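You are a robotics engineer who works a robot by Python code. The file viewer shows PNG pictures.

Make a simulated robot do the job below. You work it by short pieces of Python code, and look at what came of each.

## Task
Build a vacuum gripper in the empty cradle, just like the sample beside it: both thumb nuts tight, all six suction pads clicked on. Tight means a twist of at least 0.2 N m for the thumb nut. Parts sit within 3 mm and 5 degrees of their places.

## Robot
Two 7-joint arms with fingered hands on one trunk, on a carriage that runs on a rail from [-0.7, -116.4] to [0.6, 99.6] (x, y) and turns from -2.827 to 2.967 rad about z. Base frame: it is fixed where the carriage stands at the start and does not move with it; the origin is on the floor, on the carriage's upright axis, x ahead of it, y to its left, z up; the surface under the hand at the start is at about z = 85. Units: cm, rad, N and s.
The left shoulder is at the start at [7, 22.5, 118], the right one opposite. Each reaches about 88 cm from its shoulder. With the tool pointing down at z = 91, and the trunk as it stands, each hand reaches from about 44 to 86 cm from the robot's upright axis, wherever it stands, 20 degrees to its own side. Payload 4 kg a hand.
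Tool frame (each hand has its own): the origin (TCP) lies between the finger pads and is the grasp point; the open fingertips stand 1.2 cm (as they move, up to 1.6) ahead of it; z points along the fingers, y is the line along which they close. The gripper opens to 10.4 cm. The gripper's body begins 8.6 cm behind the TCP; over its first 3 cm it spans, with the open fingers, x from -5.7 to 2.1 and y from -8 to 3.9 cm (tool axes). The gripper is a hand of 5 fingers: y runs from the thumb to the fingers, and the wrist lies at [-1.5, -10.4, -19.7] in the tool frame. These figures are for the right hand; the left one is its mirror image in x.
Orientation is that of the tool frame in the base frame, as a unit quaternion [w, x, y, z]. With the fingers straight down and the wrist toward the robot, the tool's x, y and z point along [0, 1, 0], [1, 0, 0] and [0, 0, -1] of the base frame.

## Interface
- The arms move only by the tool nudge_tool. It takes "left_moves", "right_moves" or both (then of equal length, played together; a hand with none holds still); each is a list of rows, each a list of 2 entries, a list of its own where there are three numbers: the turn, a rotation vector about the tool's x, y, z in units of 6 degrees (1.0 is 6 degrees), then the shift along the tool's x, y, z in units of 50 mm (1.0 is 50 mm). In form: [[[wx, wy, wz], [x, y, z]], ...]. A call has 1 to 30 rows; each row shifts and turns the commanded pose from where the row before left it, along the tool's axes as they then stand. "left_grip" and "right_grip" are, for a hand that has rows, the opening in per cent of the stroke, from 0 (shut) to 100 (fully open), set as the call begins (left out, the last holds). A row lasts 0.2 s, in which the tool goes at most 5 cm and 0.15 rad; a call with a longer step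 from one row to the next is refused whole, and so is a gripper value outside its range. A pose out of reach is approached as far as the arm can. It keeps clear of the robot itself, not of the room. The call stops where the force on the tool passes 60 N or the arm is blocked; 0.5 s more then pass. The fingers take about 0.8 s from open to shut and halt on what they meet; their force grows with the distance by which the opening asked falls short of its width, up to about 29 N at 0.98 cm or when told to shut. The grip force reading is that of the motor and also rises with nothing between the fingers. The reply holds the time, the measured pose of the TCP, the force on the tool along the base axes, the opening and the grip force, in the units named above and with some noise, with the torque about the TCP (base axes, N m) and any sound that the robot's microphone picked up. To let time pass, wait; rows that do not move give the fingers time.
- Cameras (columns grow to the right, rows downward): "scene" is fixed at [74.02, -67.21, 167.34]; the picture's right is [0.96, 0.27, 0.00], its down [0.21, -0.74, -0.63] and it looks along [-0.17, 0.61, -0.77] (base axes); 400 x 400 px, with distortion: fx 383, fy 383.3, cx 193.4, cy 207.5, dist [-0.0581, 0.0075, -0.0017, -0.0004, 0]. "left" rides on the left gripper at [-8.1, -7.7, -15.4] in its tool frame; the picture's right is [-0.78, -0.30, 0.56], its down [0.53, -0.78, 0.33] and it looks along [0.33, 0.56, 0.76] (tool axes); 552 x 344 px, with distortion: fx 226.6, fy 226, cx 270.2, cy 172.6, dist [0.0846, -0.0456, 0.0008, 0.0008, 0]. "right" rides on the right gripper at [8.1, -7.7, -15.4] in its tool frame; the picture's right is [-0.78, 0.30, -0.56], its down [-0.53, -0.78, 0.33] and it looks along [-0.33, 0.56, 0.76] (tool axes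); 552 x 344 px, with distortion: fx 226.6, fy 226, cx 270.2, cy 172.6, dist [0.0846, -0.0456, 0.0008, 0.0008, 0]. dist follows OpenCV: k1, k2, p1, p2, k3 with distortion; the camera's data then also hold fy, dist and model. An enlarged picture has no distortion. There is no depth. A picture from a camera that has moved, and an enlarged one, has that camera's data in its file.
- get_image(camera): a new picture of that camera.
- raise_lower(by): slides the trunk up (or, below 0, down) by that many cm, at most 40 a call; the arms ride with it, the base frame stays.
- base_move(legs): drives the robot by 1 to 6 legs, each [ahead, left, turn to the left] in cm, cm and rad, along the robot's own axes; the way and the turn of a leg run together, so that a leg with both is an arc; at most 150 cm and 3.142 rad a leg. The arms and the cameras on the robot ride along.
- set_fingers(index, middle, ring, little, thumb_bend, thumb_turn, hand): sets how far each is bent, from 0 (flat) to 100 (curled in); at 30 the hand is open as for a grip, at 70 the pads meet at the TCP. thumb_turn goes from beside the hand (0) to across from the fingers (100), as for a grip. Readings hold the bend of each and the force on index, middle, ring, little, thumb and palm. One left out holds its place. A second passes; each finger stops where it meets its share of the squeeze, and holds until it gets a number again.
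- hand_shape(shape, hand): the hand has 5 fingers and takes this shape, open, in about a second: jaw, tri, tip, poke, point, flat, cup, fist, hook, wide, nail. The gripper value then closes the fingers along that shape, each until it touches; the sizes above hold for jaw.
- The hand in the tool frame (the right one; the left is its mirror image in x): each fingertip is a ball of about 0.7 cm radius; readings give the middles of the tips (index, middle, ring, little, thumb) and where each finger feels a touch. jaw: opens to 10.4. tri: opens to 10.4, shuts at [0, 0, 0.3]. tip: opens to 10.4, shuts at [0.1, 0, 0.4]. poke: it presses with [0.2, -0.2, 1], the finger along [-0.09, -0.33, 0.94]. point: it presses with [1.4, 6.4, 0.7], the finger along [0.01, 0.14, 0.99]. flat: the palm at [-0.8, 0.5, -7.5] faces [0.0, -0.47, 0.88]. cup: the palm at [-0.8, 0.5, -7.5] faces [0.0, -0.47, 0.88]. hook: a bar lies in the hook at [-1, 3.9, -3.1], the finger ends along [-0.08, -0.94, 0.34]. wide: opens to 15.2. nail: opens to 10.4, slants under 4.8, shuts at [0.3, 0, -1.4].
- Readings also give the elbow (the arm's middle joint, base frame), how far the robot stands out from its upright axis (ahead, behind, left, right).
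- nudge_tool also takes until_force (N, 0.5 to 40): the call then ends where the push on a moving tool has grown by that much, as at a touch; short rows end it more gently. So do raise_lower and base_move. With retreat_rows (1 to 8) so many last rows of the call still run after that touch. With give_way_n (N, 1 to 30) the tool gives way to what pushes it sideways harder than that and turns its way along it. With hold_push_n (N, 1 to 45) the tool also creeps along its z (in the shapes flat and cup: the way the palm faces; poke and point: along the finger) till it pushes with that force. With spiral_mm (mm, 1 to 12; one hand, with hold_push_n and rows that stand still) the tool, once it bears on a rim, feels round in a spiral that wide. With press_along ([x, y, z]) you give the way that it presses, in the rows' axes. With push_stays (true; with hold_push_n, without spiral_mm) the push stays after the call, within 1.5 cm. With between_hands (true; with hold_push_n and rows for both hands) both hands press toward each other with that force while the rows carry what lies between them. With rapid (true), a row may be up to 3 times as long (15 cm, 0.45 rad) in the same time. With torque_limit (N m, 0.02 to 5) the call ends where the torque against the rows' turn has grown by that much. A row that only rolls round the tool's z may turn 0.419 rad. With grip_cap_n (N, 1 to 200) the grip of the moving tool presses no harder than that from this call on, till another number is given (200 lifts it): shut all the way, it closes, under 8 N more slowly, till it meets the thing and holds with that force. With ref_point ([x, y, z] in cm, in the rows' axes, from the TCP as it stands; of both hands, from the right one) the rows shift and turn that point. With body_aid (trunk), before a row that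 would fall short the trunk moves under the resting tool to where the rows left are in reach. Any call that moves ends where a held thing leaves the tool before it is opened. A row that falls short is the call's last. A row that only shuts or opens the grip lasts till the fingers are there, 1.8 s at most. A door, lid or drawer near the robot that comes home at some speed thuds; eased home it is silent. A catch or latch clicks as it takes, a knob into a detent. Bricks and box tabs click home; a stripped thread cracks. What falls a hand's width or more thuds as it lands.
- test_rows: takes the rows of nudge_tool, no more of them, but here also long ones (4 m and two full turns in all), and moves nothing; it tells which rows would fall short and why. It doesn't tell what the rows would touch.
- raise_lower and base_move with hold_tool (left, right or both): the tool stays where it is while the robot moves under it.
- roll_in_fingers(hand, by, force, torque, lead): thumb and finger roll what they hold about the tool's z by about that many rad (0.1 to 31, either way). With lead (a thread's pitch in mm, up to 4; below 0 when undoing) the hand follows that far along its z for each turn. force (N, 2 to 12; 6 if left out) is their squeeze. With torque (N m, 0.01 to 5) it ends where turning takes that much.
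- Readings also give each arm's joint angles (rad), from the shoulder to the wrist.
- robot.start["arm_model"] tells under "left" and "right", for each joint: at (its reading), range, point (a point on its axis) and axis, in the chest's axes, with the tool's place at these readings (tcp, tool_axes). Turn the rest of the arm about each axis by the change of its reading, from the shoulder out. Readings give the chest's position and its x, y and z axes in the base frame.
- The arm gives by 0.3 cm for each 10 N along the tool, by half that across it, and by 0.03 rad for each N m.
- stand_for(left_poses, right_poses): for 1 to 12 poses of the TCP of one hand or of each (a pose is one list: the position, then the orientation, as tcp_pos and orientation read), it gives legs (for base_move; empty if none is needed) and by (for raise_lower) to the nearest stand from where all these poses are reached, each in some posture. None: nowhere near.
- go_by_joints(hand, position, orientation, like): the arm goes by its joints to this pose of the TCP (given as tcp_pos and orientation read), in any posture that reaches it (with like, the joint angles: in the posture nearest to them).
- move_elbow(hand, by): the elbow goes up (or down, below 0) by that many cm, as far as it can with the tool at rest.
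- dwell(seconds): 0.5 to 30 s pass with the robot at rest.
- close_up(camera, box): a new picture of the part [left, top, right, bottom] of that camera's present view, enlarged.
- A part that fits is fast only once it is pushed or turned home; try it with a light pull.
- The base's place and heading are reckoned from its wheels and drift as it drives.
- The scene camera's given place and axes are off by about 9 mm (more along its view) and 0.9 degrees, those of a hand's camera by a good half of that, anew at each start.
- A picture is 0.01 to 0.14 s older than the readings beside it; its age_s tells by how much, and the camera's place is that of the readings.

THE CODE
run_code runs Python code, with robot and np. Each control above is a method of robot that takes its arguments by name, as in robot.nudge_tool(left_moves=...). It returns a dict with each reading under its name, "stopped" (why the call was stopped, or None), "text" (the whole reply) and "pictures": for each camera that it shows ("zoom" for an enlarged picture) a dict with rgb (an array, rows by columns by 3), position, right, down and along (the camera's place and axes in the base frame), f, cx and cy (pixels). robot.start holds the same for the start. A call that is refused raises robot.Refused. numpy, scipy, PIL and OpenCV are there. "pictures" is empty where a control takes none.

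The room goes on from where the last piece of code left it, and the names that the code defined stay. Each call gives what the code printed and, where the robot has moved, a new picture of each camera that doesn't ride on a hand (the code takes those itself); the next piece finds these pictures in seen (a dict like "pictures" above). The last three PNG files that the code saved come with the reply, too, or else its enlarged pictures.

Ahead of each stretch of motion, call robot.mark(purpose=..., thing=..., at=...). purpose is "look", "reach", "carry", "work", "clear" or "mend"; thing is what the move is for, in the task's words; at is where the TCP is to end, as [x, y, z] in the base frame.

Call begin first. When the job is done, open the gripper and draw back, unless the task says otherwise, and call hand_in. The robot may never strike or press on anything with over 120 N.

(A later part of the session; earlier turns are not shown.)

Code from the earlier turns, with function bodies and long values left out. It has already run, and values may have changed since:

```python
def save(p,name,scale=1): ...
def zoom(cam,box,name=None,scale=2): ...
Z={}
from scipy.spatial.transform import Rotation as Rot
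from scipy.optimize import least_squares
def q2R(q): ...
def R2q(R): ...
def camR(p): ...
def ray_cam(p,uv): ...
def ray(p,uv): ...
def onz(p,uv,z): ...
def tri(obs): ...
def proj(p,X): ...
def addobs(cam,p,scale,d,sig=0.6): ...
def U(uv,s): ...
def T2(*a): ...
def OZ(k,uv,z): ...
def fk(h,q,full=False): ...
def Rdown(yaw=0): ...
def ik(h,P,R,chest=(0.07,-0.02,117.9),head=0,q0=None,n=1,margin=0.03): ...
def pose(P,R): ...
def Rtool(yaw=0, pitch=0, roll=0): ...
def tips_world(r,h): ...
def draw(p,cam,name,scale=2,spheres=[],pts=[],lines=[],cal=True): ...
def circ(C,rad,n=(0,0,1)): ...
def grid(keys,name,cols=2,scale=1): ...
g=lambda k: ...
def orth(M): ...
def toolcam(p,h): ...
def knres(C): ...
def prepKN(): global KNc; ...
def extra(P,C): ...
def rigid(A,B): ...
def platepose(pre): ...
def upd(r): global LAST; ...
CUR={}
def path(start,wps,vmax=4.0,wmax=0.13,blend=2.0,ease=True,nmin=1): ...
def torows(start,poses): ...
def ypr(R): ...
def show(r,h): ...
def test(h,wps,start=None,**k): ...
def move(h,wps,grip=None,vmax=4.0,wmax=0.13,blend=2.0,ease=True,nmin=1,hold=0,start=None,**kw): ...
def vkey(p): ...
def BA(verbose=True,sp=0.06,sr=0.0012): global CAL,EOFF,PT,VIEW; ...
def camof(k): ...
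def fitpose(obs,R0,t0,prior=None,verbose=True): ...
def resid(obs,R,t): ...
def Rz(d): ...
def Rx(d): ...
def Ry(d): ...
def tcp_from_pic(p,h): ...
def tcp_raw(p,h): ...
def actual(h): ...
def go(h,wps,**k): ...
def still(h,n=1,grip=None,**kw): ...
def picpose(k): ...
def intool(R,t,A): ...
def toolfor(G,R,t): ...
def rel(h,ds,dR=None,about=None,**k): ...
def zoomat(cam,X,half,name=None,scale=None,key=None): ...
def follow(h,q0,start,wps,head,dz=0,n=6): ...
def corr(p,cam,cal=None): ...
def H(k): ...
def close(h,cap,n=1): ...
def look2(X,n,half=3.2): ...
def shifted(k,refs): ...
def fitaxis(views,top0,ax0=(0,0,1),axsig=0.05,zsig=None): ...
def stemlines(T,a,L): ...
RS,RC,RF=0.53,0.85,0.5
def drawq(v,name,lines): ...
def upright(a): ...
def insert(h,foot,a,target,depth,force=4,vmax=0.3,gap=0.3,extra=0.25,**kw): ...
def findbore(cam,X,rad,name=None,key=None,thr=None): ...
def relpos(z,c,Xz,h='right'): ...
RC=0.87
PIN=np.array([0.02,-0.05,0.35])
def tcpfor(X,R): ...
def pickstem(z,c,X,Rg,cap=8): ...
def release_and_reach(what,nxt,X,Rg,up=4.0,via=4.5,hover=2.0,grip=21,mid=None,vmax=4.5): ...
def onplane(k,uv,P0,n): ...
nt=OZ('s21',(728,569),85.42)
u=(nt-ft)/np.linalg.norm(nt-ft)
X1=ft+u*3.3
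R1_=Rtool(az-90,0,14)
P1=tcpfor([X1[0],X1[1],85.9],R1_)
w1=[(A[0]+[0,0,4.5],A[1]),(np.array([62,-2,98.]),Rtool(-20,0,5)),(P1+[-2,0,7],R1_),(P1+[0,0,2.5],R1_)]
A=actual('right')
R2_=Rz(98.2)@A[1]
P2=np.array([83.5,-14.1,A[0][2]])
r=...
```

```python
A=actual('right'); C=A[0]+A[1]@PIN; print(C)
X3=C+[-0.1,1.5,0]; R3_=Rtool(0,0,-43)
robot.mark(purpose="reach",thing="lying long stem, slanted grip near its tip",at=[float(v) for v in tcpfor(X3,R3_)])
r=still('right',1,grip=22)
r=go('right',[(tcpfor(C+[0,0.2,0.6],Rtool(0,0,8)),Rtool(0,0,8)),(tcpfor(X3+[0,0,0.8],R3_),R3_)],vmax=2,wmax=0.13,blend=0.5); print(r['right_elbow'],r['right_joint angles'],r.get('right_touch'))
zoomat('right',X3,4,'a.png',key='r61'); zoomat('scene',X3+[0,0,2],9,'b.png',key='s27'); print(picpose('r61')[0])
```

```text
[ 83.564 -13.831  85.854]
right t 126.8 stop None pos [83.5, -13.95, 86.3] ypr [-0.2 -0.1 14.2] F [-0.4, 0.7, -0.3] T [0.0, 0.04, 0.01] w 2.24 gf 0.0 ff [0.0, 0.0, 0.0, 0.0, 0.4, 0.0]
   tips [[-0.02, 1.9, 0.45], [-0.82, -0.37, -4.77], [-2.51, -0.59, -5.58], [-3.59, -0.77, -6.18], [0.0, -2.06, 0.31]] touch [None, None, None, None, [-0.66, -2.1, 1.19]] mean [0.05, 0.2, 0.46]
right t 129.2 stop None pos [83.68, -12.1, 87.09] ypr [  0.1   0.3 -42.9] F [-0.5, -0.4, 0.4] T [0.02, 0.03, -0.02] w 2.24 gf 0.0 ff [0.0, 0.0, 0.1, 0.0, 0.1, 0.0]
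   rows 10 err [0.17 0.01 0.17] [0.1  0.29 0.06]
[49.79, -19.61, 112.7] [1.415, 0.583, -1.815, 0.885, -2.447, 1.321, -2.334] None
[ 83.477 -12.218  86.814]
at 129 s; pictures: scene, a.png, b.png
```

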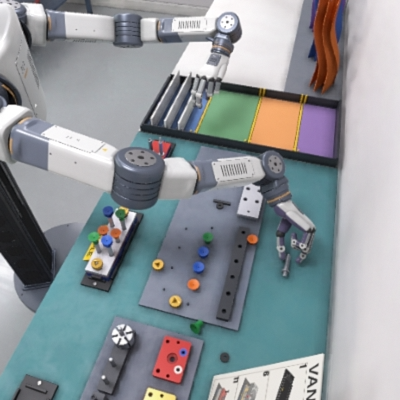

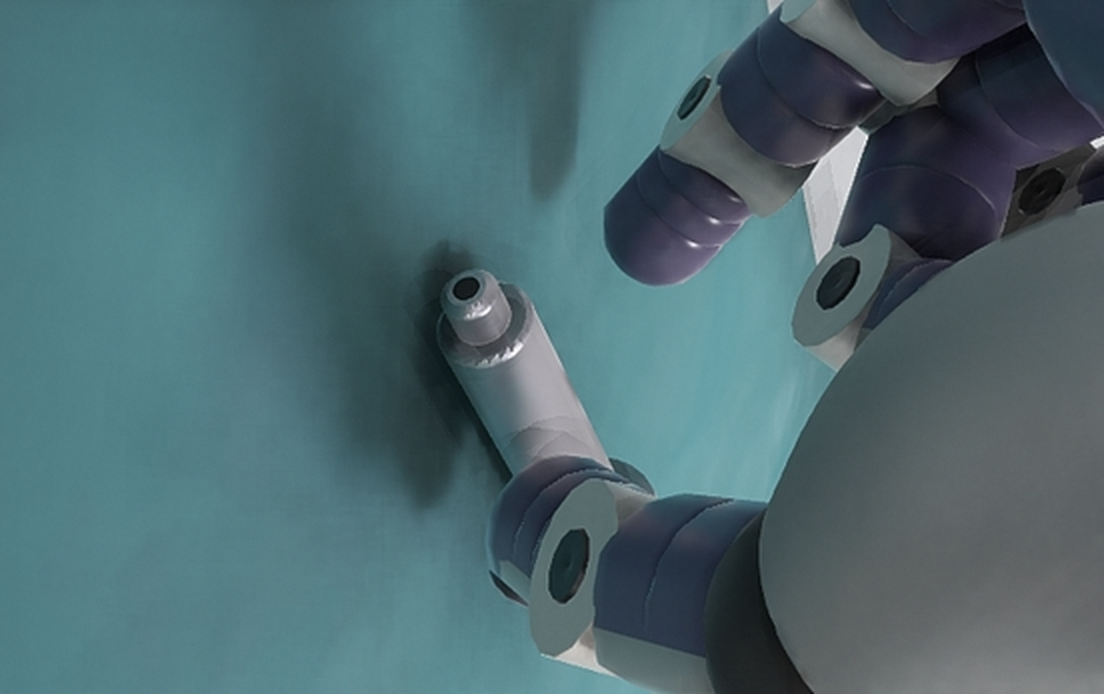

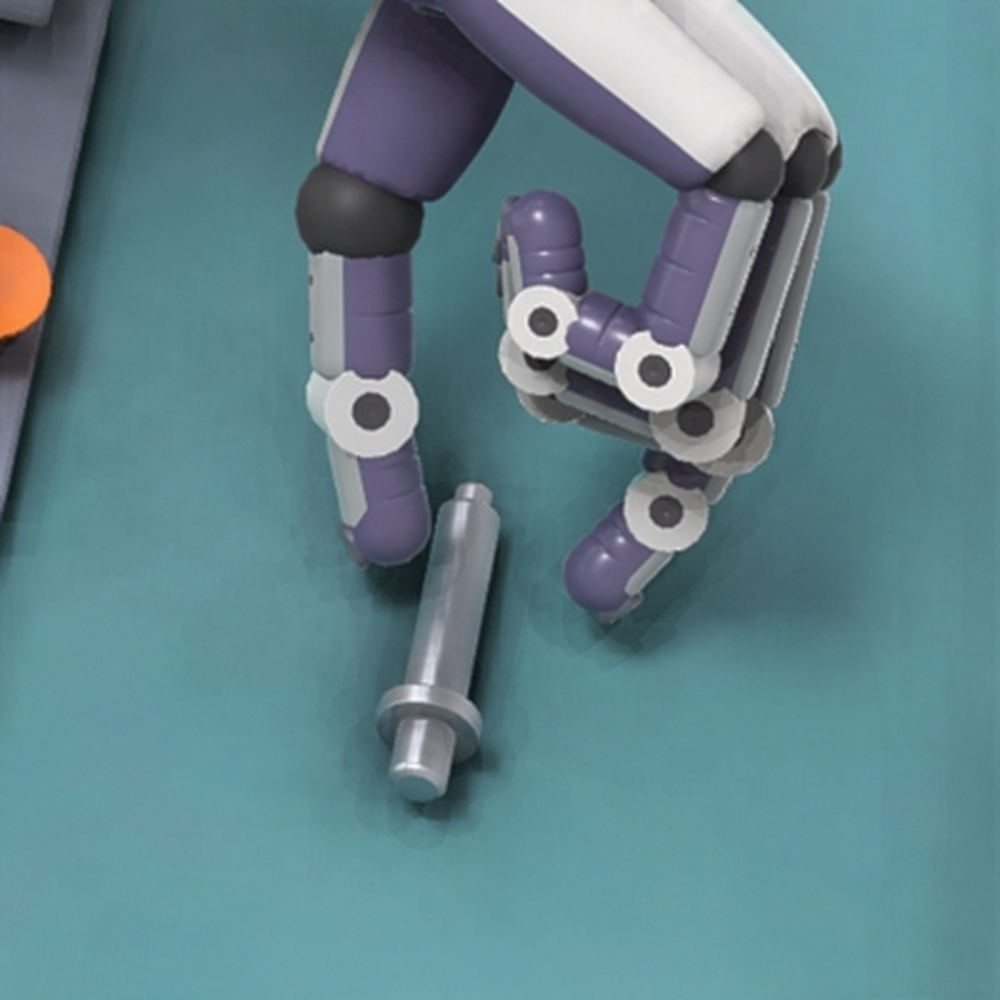

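```python
nt=OZ('r61',(467,288),85.42); nts=OZ('s27',(474,490),85.42); ft=OZ('s27',(417,781),85.84); print(nt,nts,ft,T2(('r61',(467,288)),('s27',(474,490))))
u=(nts-ft)/np.linalg.norm(nts-ft); az=np.degrees(np.arctan2(u[1],u[0])); print(u,az)
nt=relpos(Z['r61'],U((467,288),2),85.42); print('rel',nt)
X3=nt-u*1.9; R3_=Rtool(az-90,0,-43); X3[2]=86.15
r=go('right',[(tcpfor(X3,R3_),R3_)],vmax=0.4,wmax=0.04,until_force=2.5)
if not r['stopped']: r=rel('right',[(0,0,-0.6)],vmax=0.15,ease=False,until_force=2.5)
print(r.get('right_touch'))
r=still('right',4,grip=0,grip_cap_n=7,hold_push_n=1.5,press_along=[float(v) for v in CUR['right'][1].T@[0,0,-1]])
zoomat('right',X3,4,'a.png',key='r62'); zoomat('scene',X3+[0,0,1],7,'b.png',key='s28')
```

```text
[ 83.071 -10.386  85.42 ] [ 83.168 -10.522  85.42 ] [ 82.819 -17.081  85.84 ] (array([ 83.152, -10.5  ,  85.37 ]), [0.02, 0.02])
[ 0.053  0.997 -0.064] 86.9576809436864
rel [ 83.277 -10.641  85.365]
right t 130.2 stop None pos [83.24, -12.24, 86.37] ypr [ -3.2  -0.3 -42.7] F [-0.2, 0.5, 0.6] T [-0.02, 0.02, 0.01] w 2.24 gf 0.0 ff [0.0, 0.1, 0.0, 0.0, 0.0, 0.1]
   rows 2 err [ 0.    0.07 -0.05] [ 0.25 -0.31 -0.15]
right t 131.7 stop stopped in row 4 (right hand): the force on the tool changed by as much as was asked; the commanded pose now lies on the row's line, as far along as the tool got pos [83.4, -12.21, 86.01] ypr [ -3.2  -0.2 -42.8] F [-0.1, -0.4, 0.8] T [0.0, 0.0, 0.01] w 2.18 gf 0.1 ff [0.1, 0.0, 0.0, 0.1, 0.5, 0.1]
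   rows 4 err [ 0.2  -0.01  0.26] [-0.07 -0.05 -0.02]
[None, None, None, None, [0.31, -2.23, 1.25]]
right t 133.3 stop None pos [83.41, -12.23, 86.04] ypr [ -3.2  -0.4 -42.8] F [0.4, 0.6, 2.8] T [-0.02, -0.03, -0.03] w 0.61 gf 3.7 ff [6.3, 0.0, 0.0, 0.0, 3.7, 0.1]
   tips [[0.13, 0.96, 0.46], [-0.8, -0.34, -5.31], [-2.5, -0.71, -6.11], [-3.58, -0.72, -6.68], [-0.02, -1.15, 0.33]] touch [[0.24, 0.72, 0.78], None, None, None, [0.18, -0.64, 0.42]] mean [0.28, -0.05, 2.0]
at 133 s; pictures: scene, a.png, b.png
```

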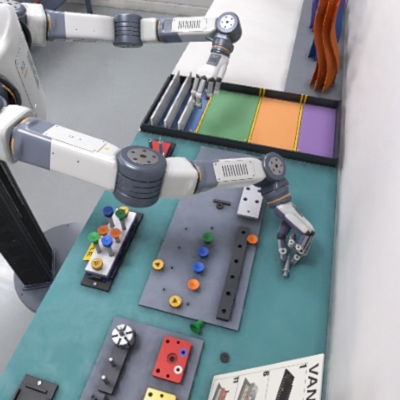

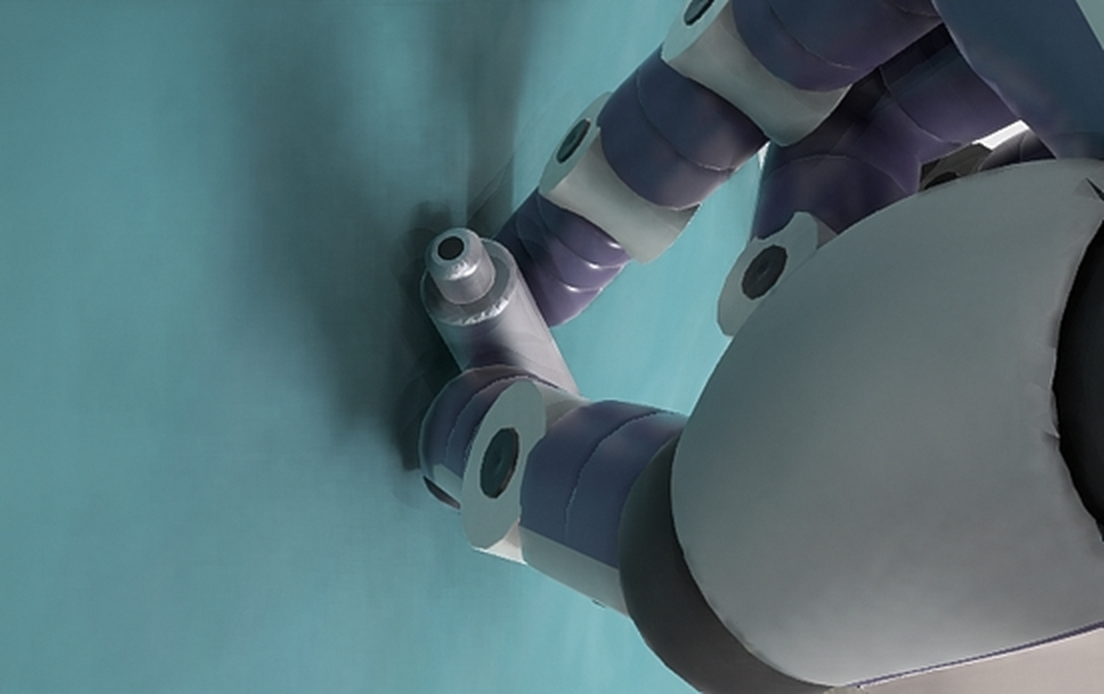

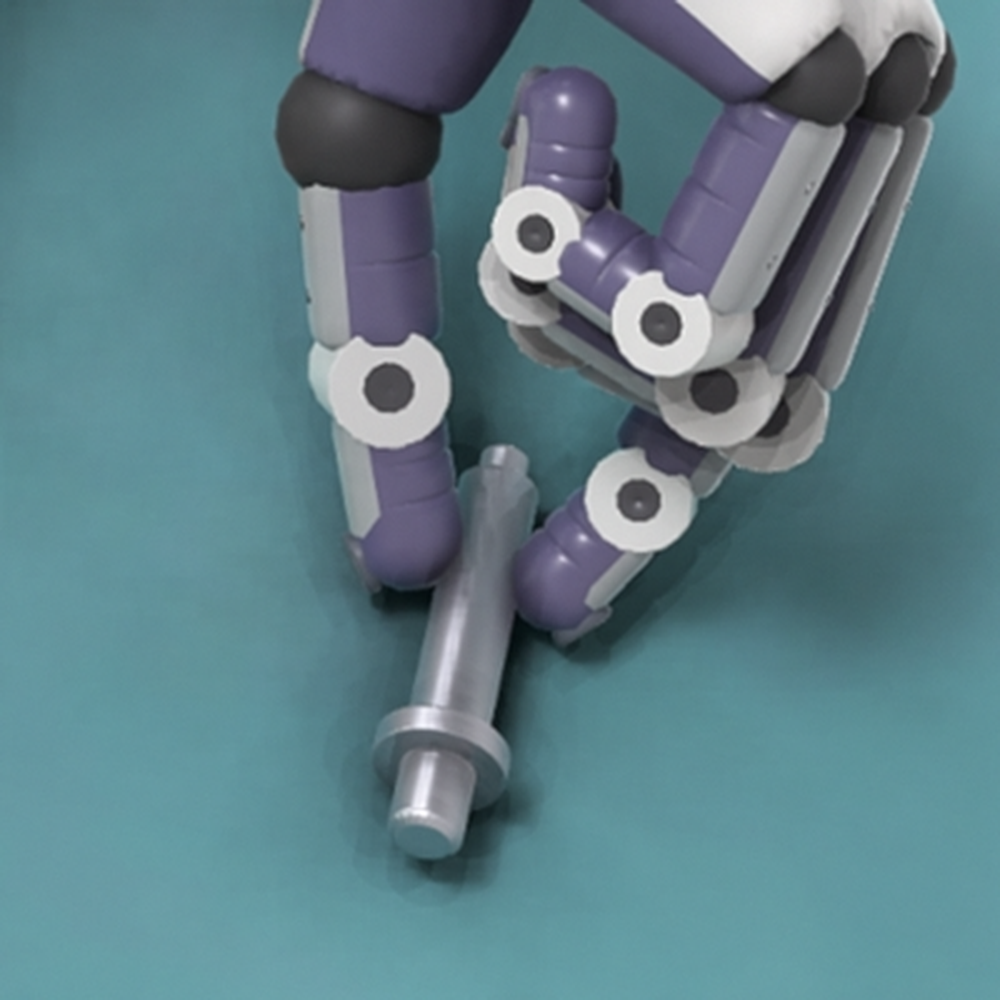

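```python
robot.mark(purpose="carry",thing="last long stem into the -y row, far hole",at=[float(v) for v in H('3f')+[0,0,4]])
r=rel('right',[(0,0,4)],vmax=1.2); print(r.get('right_touch'),r['right_fingertips'])
zoomat('right',CUR['right'][0],4,'a.png',key='r63'); zoomat('scene',CUR['right'][0]+[0,-1,0],7,'b.png',key='s29')
```

```text
right t 135.1 stop stopped in row 5 (right hand): the held thing left the tool; the commanded pose is now the measured one pos [83.24, -12.24, 90.06] ypr [ -3.2  -0.2 -42.8] F [0.0, -0.9, 0.2] T [-0.03, -0.01, -0.02] w 0.02 gf 3.8 ff [0.1, 0.0, 0.1, 0.0, 0.0, 0.0]
   rows 5 err [-0.06  0.02  0.03] [0.03 0.1  0.  ]
None [[0.14, 0.5, 0.5], [-0.91, -0.46, -4.79], [-2.54, -0.69, -5.63], [-3.56, -0.83, -6.13], [-0.01, -0.68, 0.28]]
at 135 s; pictures: scene, a.png, b.png
```

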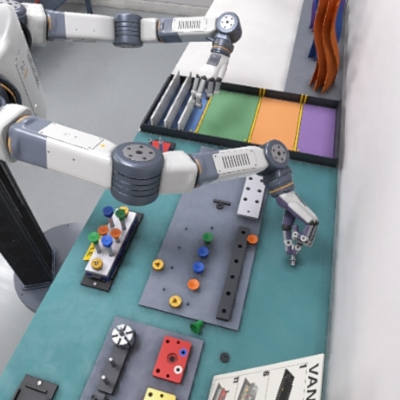

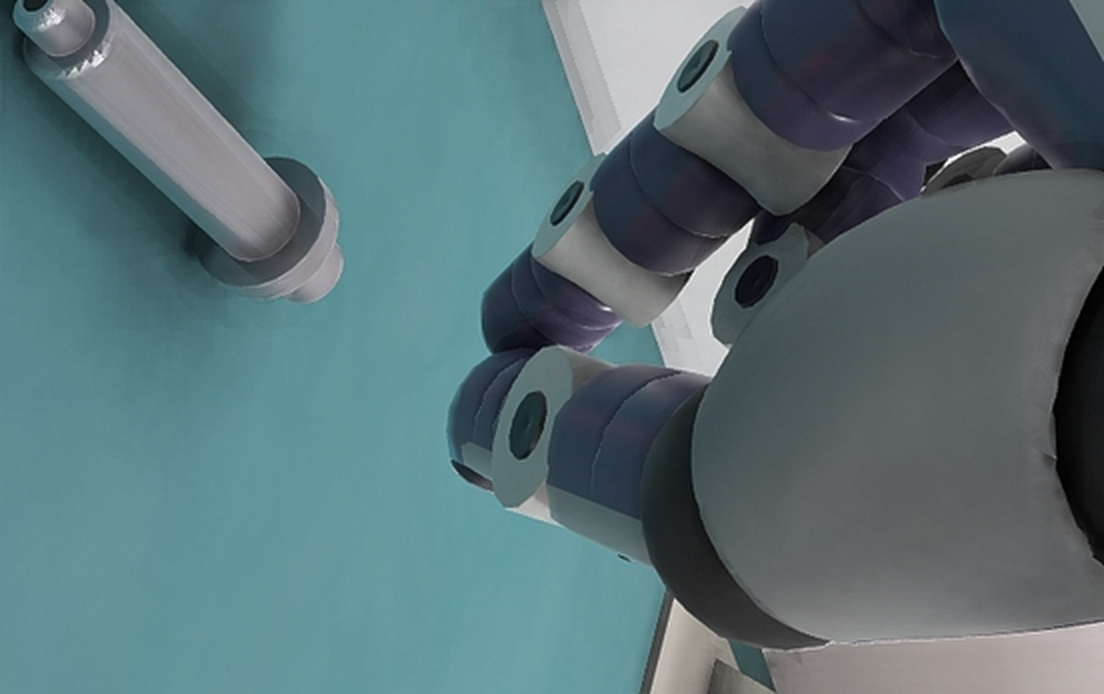

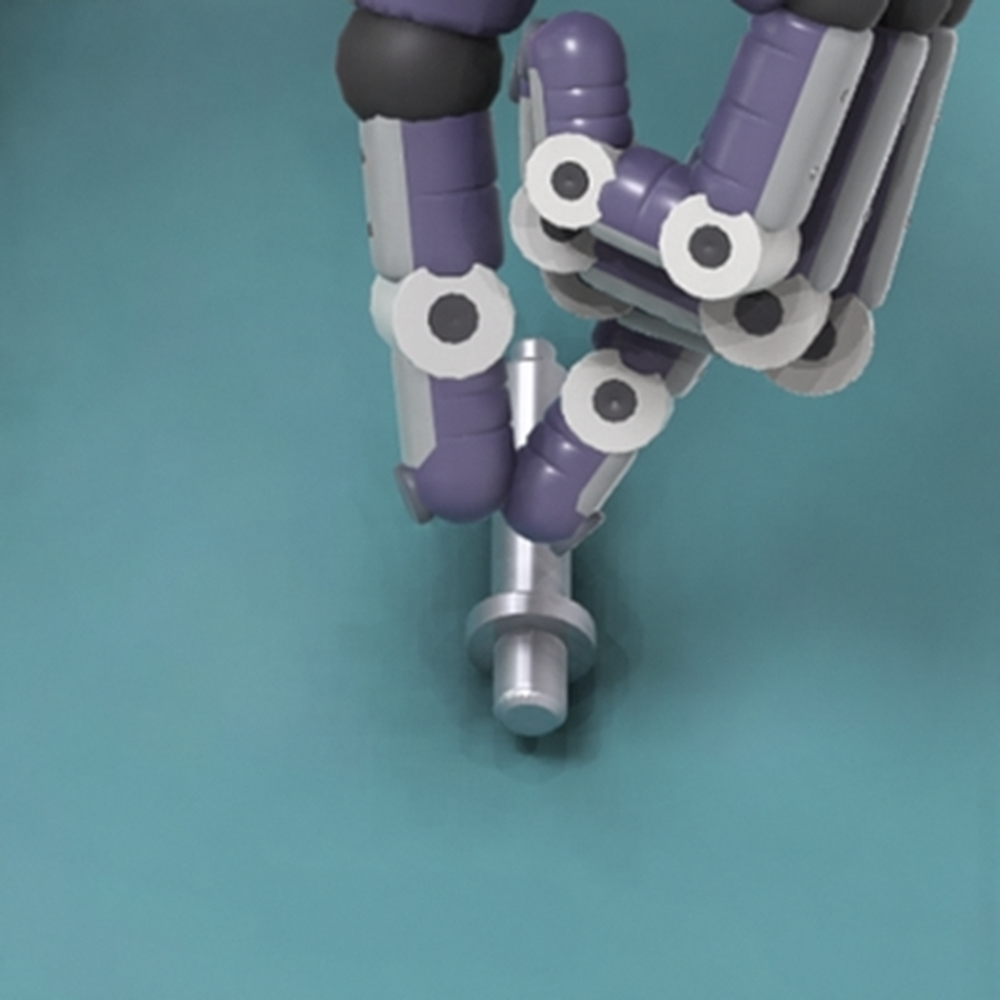

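```python
nts=OZ('s29',(532,345),85.42); ft=OZ('s29',(530,715),85.84); print(nts,ft,OZ('r63',(33,2),85.42))
u=(nts-ft)/np.linalg.norm(nts-ft); az=np.degrees(np.arctan2(u[1],u[0])); print(u,az)
X3=ft+u*3.15; R3_=Rtool(az-90,0,-43); X3[2]=86.7
robot.mark(purpose="mend",thing="lying long stem, slanted grip at its middle",at=[float(v) for v in tcpfor(X3-[0,0,0.9],R3_)])
r=go('right',[(tcpfor(X3+[0,0,1.5],R3_),R3_),(tcpfor(X3,R3_),R3_)],grip=21,vmax=0.8,wmax=0.05,blend=0.8); print(r['right_elbow'],r['right_joint angles'])
zoomat('right',X3+u*1,4,'a.png',key='r64'); zoomat('scene',X3+[0,0,0],7,'b.png',key='s30'); print(picpose('r64')[0])
```

```text
[83.851 -7.133 85.42 ] [ 84.426 -13.77   85.84 ] [83.773 -7.12  85.42 ]
[-0.086  0.994 -0.063] 94.95603910509347
right t 137.1 stop None pos [84.28, -10.38, 87.02] ypr [  4.8  -0.1 -42.8] F [0.2, 0.5, 0.3] T [0.0, 0.01, -0.01] w 2.22 gf 0.1 ff [0.1, 0.0, 0.1, 0.0, 0.0, 0.0]
   rows 8 err [0.09 0.03 0.05] [ 0.26 -0.12 -0.2 ]
[49.94, -19.16, 113.11] [1.422, 0.574, -1.827, 0.899, -2.459, 1.267, -2.354]
[ 84.254 -10.506  86.911]
at 137 s; pictures: scene, a.png, b.png
```

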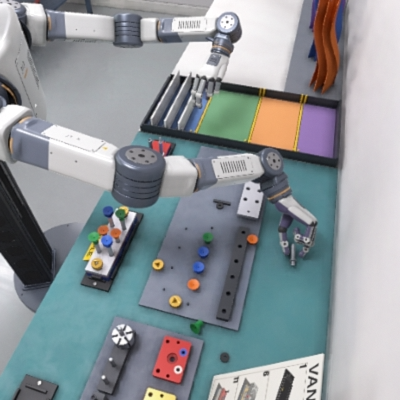

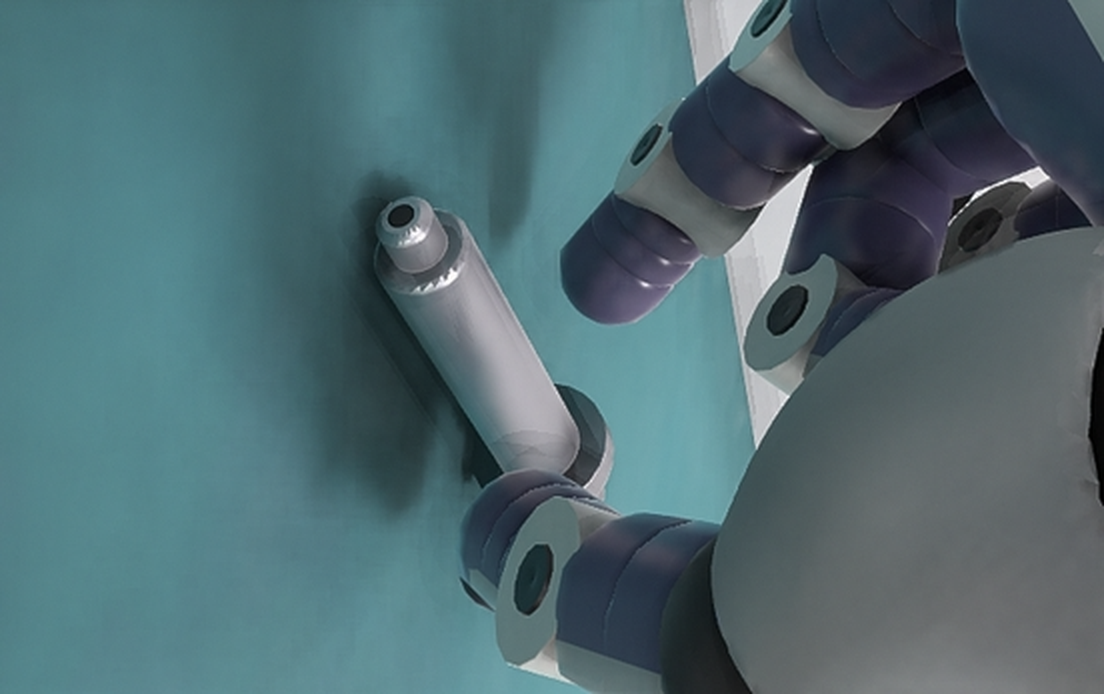

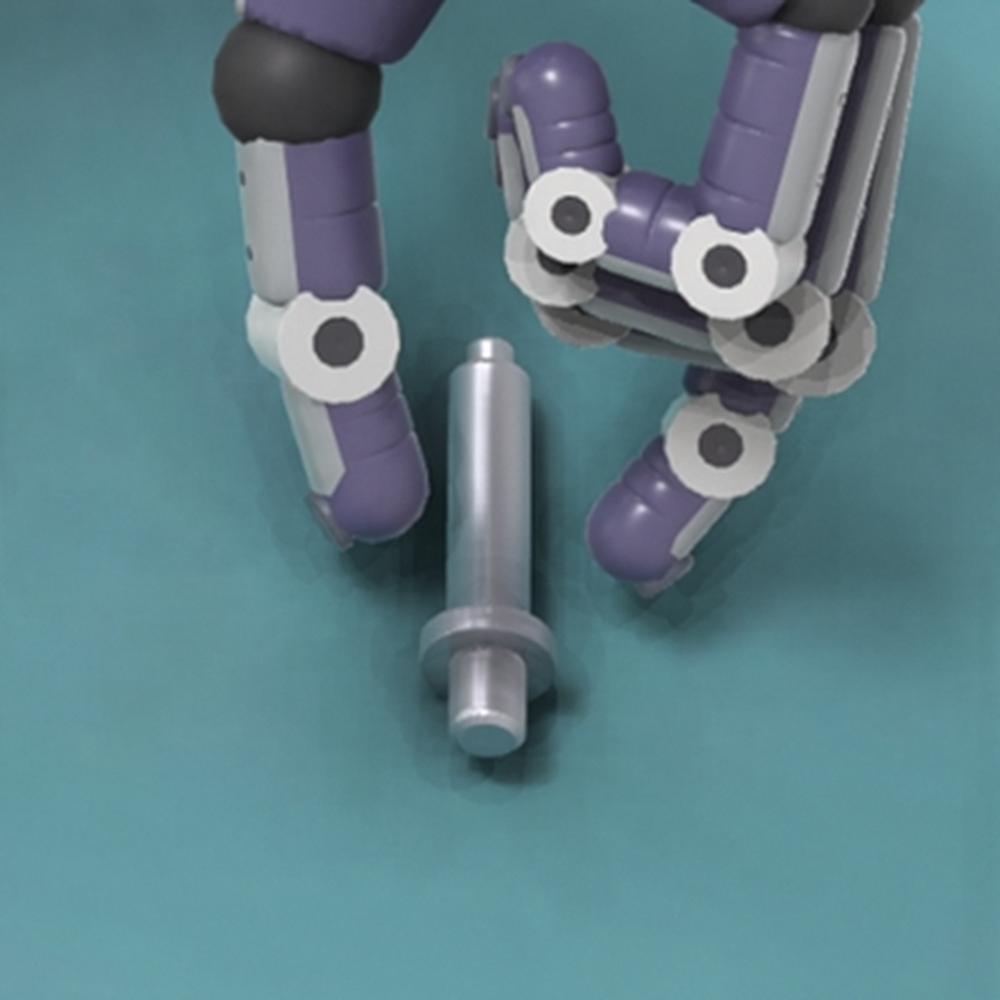

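```python
nt=relpos(Z['r64'],U((401,215),2),85.42); A=actual('right'); C=A[0]+A[1]@PIN; print(nt,C,(nt-C)@u,(nt-C)@A[1][:,1])
Xc=nt-u*3.6; d=Xc-C; d[2]=0; print(d)
r=rel('right',[(d[0],d[1],-0.5),(d[0],d[1],-1.2)],vmax=0.17,ease=False,until_force=2.2); print(r.get('right_touch'))
r=still('right',2,grip=0,grip_cap_n=8)
zoomat('scene',X3,7,'b.png',key='s31')
```

```text
[83.989 -7.246 85.398] [ 84.231 -10.695  86.673] 3.5300617028592276 0.04182949319599393
[ 0.067 -0.131  0.   ]
right t 139.3 stop stopped in row 8 (right hand): the force on the tool changed by as much as was asked; the commanded pose now lies on the row's line, as far along as the tool got pos [84.47, -10.46, 86.15] ypr [  4.8  -0.1 -42.8] F [0.4, 0.1, 0.9] T [-0.01, -0.04, 0.0] w 2.24 gf 0.0 ff [0.5, 0.0, 0.0, 0.1, 0.1, 0.0]
   rows 8 err [0.14 0.14 0.41] [ 0.07  0.06 -0.04]
[[0.34, 1.89, 1.21], None, None, None, None]
right t 141.0 stop None pos [84.52, -10.45, 86.19] ypr [  4.9  -0.2 -43. ] F [-0.4, -0.5, 2.0] T [-0.03, 0.0, -0.03] w 0.73 gf 5.5 ff [6.9, 0.1, 0.0, 0.0, 5.1, 0.0]
   tips [[0.1, 0.78, 0.41], [-0.97, -0.31, -5.46], [-2.53, -0.71, -6.18], [-3.62, -0.69, -6.81], [-0.02, -1.26, 0.31]] touch [[0.08, 0.49, 0.69], None, None, None, [0.13, -0.77, 0.25]] mean [-0.07, -0.24, 1.55]
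at 141 s; pictures: scene, b.png
```

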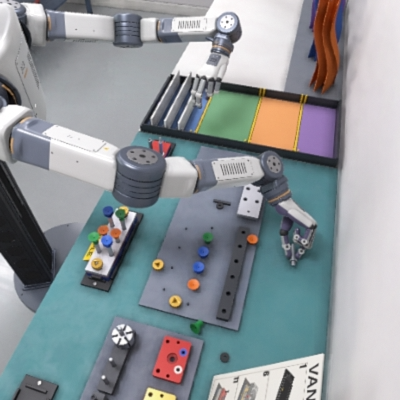

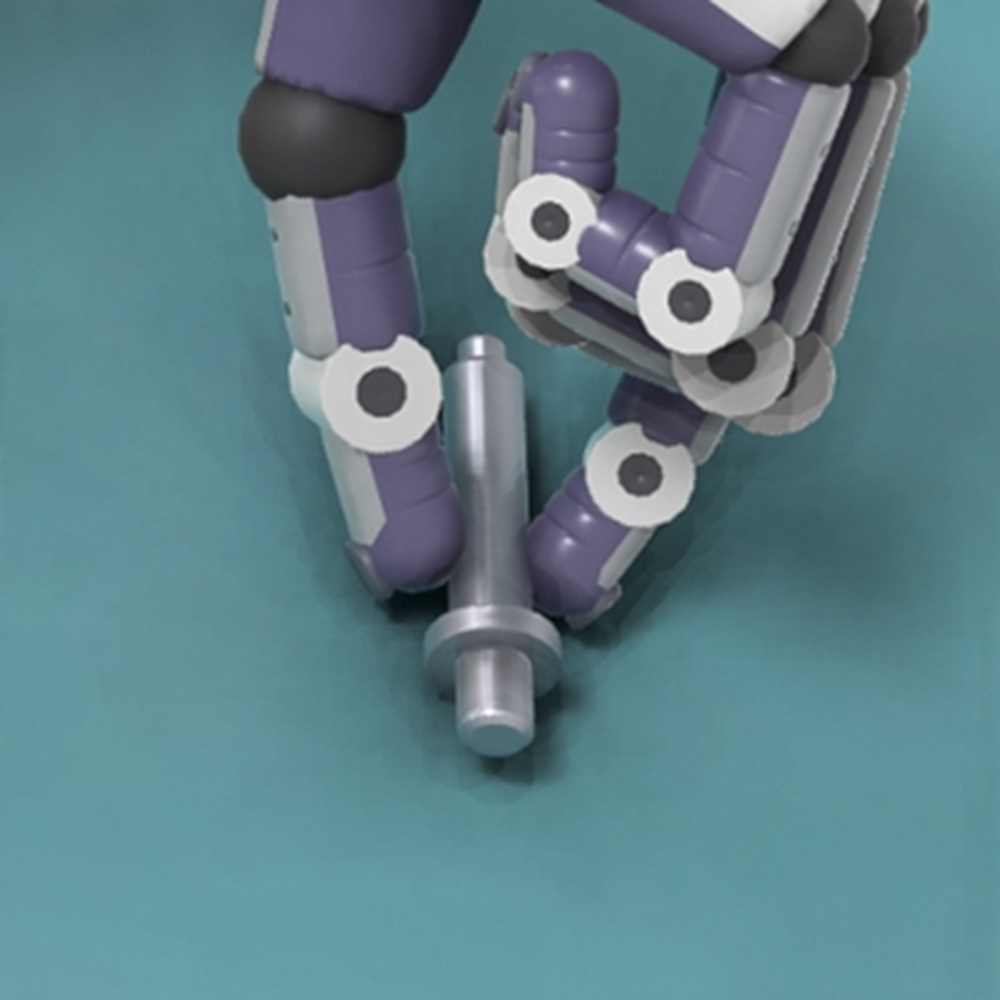

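```python
robot.mark(purpose="carry",thing="last long stem into the -y row, far hole",at=[float(v) for v in H('3f')+[0,0,2.5]])
r=rel('right',[(0,0,2.5)],vmax=0.6); print(r.get('right_touch'),r['right_fingertips'])
zoomat('right',CUR['right'][0]+[0,1,0],4,'a.png',key='r65'); zoomat('scene',CUR['right'][0]+[0,0,0],7,'b.png',key='s32')
```

```text
right t 142.7 stop None pos [84.49, -10.47, 88.58] ypr [  4.8  -0.3 -42.8] F [-0.8, 0.5, 0.1] T [-0.01, 0.03, 0.01] w 0.64 gf 3.5 ff [2.8, 0.0, 0.0, 0.0, 2.8, 0.0]
   rows 7 err [ 0.08  0.03 -0.05] [ 0.13 -0.06 -0.01]
[[0.17, 0.27, 0.48], None, None, None, [0.07, -0.74, 0.39]] [[0.08, 0.92, 0.41], [-0.97, -0.31, -5.46], [-2.47, -0.61, -6.22], [-3.62, -0.69, -6.81], [0.06, -1.39, 0.3]]
at 143 s; pictures: scene, a.png, b.png
```

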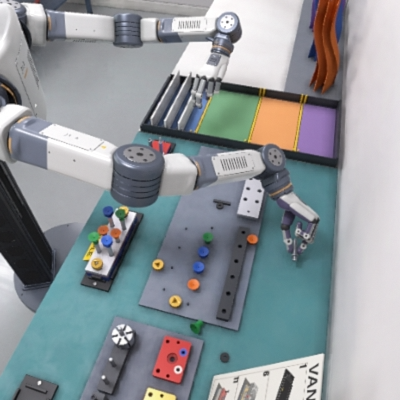

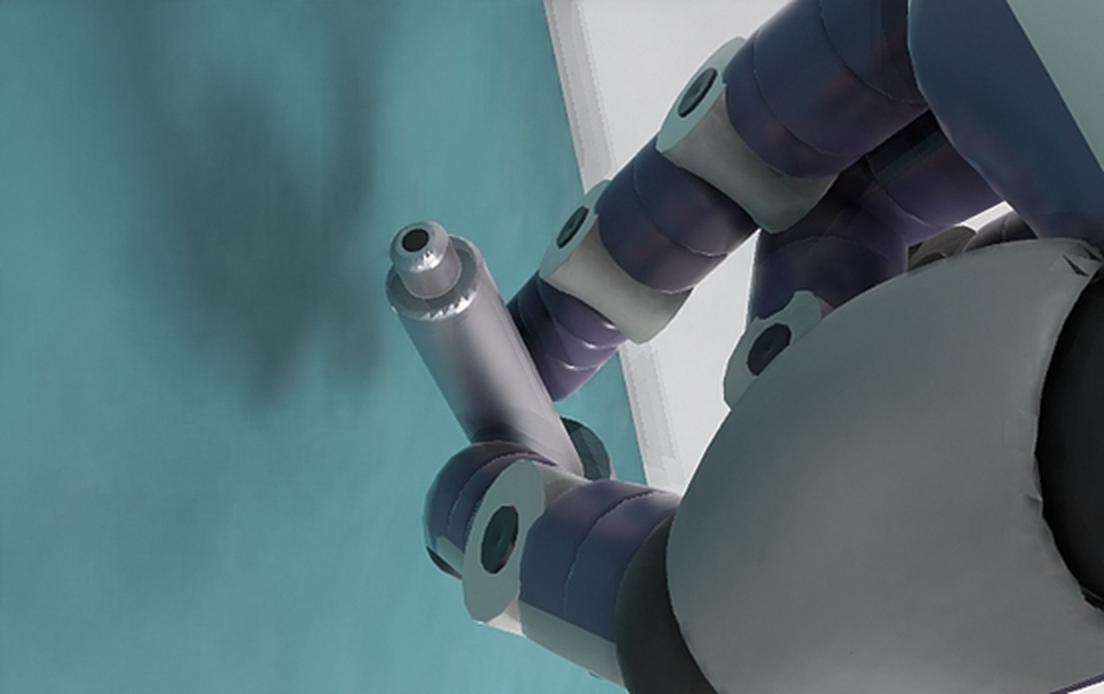

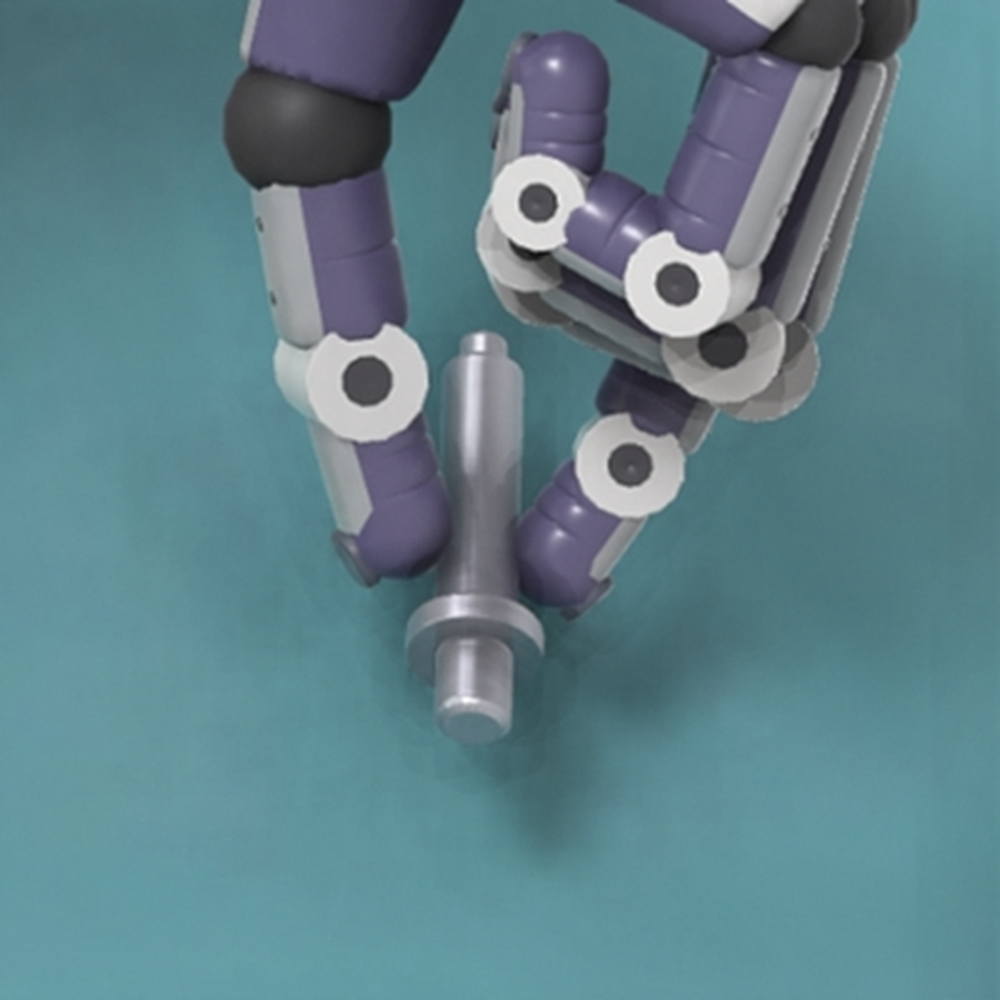

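```python
A=actual('right')
T,a=fitaxis([('r65',[],(415,239),[((440,385),RS),((545,372),RS)]),('s32',[],(483,340),[((441,450),RS),((522,450),RS),((405,640),RC),((545,645),RC)],[((474,724),6.75)])],A[0]+[0,3.3,-0.7],ax0=(-0.07,0.995,-0.065),axsig=0.1)
ut=A[1].T@a; ftool=A[1].T@(T-a*6.75-A[0]); print(ut,ftool)
R4_=Rtool(55,0,50); R4_=upright(R4_@ut)@R4_; print(ypr(R4_))
P4=H('3f')+[0,0,1.0]-R4_@ftool
wps=[(A[0]+[-1,0,5],A[1]),(np.array([64,-3,97.]),Rtool(25,0,5)),(P4+[5,0,3],R4_),(P4+[0,0,1.5],R4_),(P4,R4_)]
t=test('right',wps+[(P4-[0,0,2.3],R4_)]); print(t)
q=LAST['right_joint angles']
follow('right',q,A,wps+[(P4-[0,0,2.3],R4_)],26.6,n=3)
```

```text
top [84.002 -7.05  87.6  ] axis [-0.058  0.995 -0.081] tilt 85.4 res [ 1.  -0.5  2.3 -1.   3.4 -1.   1.9  1.3  1.1 -0.2  2.4  0.9 -1.3 -0.2 -0.3]
[ 0.786  0.024 -0.617] [-2.22  -0.318  2.433]
[54.977 -1.393 51.856]
every row is in reach
right fingertips at the last pose, as now bent (base frame): [[42.8, 6.0, 89.4], [46.4, 2.0, 92.3], [47.5, 0.9, 91.4], [48.3, 0.1, 90.9], [41.5, 4.1, 89.5]]
   [ 83. -10.  93.] e 0.0 q [ 1.53  0.65 -1.81  1.05 -2.43  1.38 -2.4 ] elbow [ 50. -21. 116.]
   [64. -3. 97.] e 0.0 q [ 1.55  1.24 -1.59  1.96 -2.03  1.03 -2.23] elbow [ 42. -39. 118.]
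   [48.  5. 95.] e 0.0 q [ 0.35  1.01 -0.41  1.93 -1.26  1.   -2.97] elbow [ 36. -39. 101.]
   [43.  5. 93.] e 0.0 q [ 0.21  1.06 -0.4   2.09 -1.32  0.87 -2.93] elbow [ 34. -41. 101.]
   [43.  5. 92.] e 0.0 q [ 0.19  1.05 -0.41  2.07 -1.32  0.86 -2.97] elbow [ 34. -41. 101.]
   [43.  5. 89.] e 0.0 q [ 0.02  0.68 -0.08  2.03 -1.57  1.22 -2.97] elbow [ 28. -35.  91.]
at 143 s; pictures: scene
```

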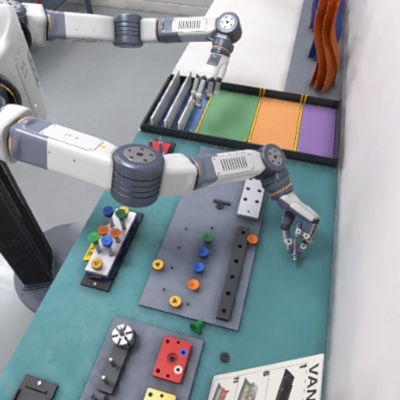

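```python
def family(P,R,head=26.6,zs=(100,106,112,118,124),q0=(0.6,1.3,-0.7,2.1,-1.4,0.8,-2.8),h='right'):
    Rc=Rz(head); ch=np.array([0.1,0,118.]); Pl=Rc.T@(P-ch); Rl=Rc.T@R
    for ze in zs:
        def f(q):
            p,r,pts=fk(h,q,True); return np.r_[p-Pl,30*Rot.from_matrix(r@Rl.T).as_rotvec(),0.3*(pts[3][2]+118-ze)]
        s=least_squares(f,np.array(q0)); pts=np.array(fk(h,s.x,True)[2])@Rc.T+ch
        pads=np.array([[42.1,-15.7,95.2],[42.1,-23.7,95.2],[38.9,-23.7,95.2],[38.9,-15.7,95.2]])
        seg=pts[3]+np.linspace(0,1,30)[:,None]*(pts[5]-pts[3]); dm=min(np.linalg.norm(seg-p_,axis=1).min() for p_ in pads)
        print('   ze',ze,'q',s.x.round(2),'elbow',pts[3].round(0),'wrist',pts[5].round(0),'axis to pads %.1f'%dm,'err %.2f'%np.linalg.norm(s.fun))
for yaw in [35,45,55]:
    R=Rz(yaw-55)@R4_; print(yaw); family(H('3f')+[0,0,-1.15]-R@ftool,R)
```

```text
35
   ze 100 q [-0.15  1.03 -0.24  2.25 -1.82  0.6  -2.5 ] elbow [ 29. -43. 100.] wrist [ 43. -15. 100.] axis to pads 5.1 err 0.00
   ze 106 q [ 0.05  1.24 -0.55  2.25 -1.84  0.37 -2.37] elbow [ 33. -44. 106.] wrist [ 43. -15. 100.] axis to pads 5.4 err 0.00
   ze 112 q [ 0.74  1.37 -1.33  2.25 -2.05  0.16 -2.05] elbow [ 37. -44. 112.] wrist [ 43. -15. 100.] axis to pads 5.4 err 0.00
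   ze 118 q [ 1.71  1.3  -2.41  2.25 -4.07  0.12  0.07] elbow [ 40. -41. 118.] wrist [ 43. -15. 100.] axis to pads 5.4 err 0.00
   ze 124 q [ 2.05  1.07 -2.86  2.25 -1.3  -0.37 -2.57] elbow [ 44. -36. 124.] wrist [ 43. -15. 100.] axis to pads 5.4 err 0.00
45
   ze 100 q [-0.01  1.03 -0.32  2.14 -1.53  0.71 -2.81] elbow [ 31. -42. 100.] wrist [ 47. -14. 100.] axis to pads 5.1 err 0.00
   ze 106 q [ 0.23  1.22 -0.67  2.14 -1.37  0.48 -2.86] elbow [ 35. -43. 106.] wrist [ 47. -14. 100.] axis to pads 6.8 err 0.00
   ze 112 q [ 0.88  1.34 -1.42  2.14 -1.07  0.27 -3.06] elbow [ 38. -43. 112.] wrist [ 47. -14. 100.] axis to pads 7.1 err 0.00
   ze 118 q [ 1.69  1.26 -2.34  2.14  0.05  0.14 -4.09] elbow [ 41. -40. 118.] wrist [ 47. -14. 100.] axis to pads 7.1 err 0.00
   ze 124 q [ 2.03  1.05 -2.8   2.14  1.16  0.31 -5.09] elbow [ 44. -36. 124.] wrist [ 47. -14. 100.] axis to pads 7.1 err 0.00
55
   ze 100 q [ 0.16  1.02 -0.43  2.03 -1.33  0.85 -3.02] elbow [ 33. -40. 100.] wrist [ 50. -13. 100.] axis to pads 5.2 err 0.00
   ze 106 q [ 0.44  1.19 -0.82  2.03 -1.12  0.64 -3.13] elbow [ 37. -42. 106.] wrist [ 50. -13. 100.] axis to pads 7.9 err 0.00
   ze 112 q [ 1.03  1.28 -1.53  2.03 -0.79  0.46 -3.38] elbow [ 40. -41. 112.] wrist [ 50. -13. 100.] axis to pads 9.4 err 0.00
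   ze 118 q [ 1.67  1.2  -2.28  2.03 -0.18  0.35 -3.9 ] elbow [ 43. -39. 118.] wrist [ 50. -13. 100.] axis to pads 9.8 err 0.00
   ze 124 q [ 1.99  1.   -2.74  2.03  0.62  0.41 -4.6 ] elbow [ 45. -34. 124.] wrist [ 50. -13. 100.] axis to pads 9.9 err 0.00
at 143 s; pictures: none, as the robot has not moved
```

```python
R4_=Rz(-10)@R4_; P4=H('3f')+[0,0,1.0]-R4_@ftool
wps=[(A[0]+[-1,0,5],A[1]),(np.array([64,-3,97.]),Rtool(20,0,5)),(P4+[6,0,4],R4_),(P4+[0,0,2.2],R4_)]
r=go('right',wps,grip=0,grip_cap_n=6,vmax=3.2,wmax=0.1,blend=3,hold=1); print(r['right_elbow'],r['right_joint angles'],r.get('right_touch'))
look2(H('3f')+[0,0,5],66,4.5)
zoomat('scene',np.array([44,-10,95.]),16,'c.png',key='s33')
```

```text
right t 148.1 stop None pos [42.56, 4.84, 94.27] ypr [45.2 -1.  51.8] F [-0.9, -0.5, -0.1] T [0.0, -0.01, 0.0] w 0.64 gf 3.2 ff [2.3, 0.0, 0.0, 0.0, 2.3, 0.1]
   rows 25 err [-0.17 -0.25  0.29] [-0.27  0.24  0.23]
[36.75, -43.84, 113.55] [0.941, 1.393, -1.347, 2.215, -1.164, 0.358, -2.869] [[0.15, 0.45, 0.46], None, None, None, [0.1, -0.74, 0.34]]
at 148 s; pictures: scene, a.png, b.png, c.png
```

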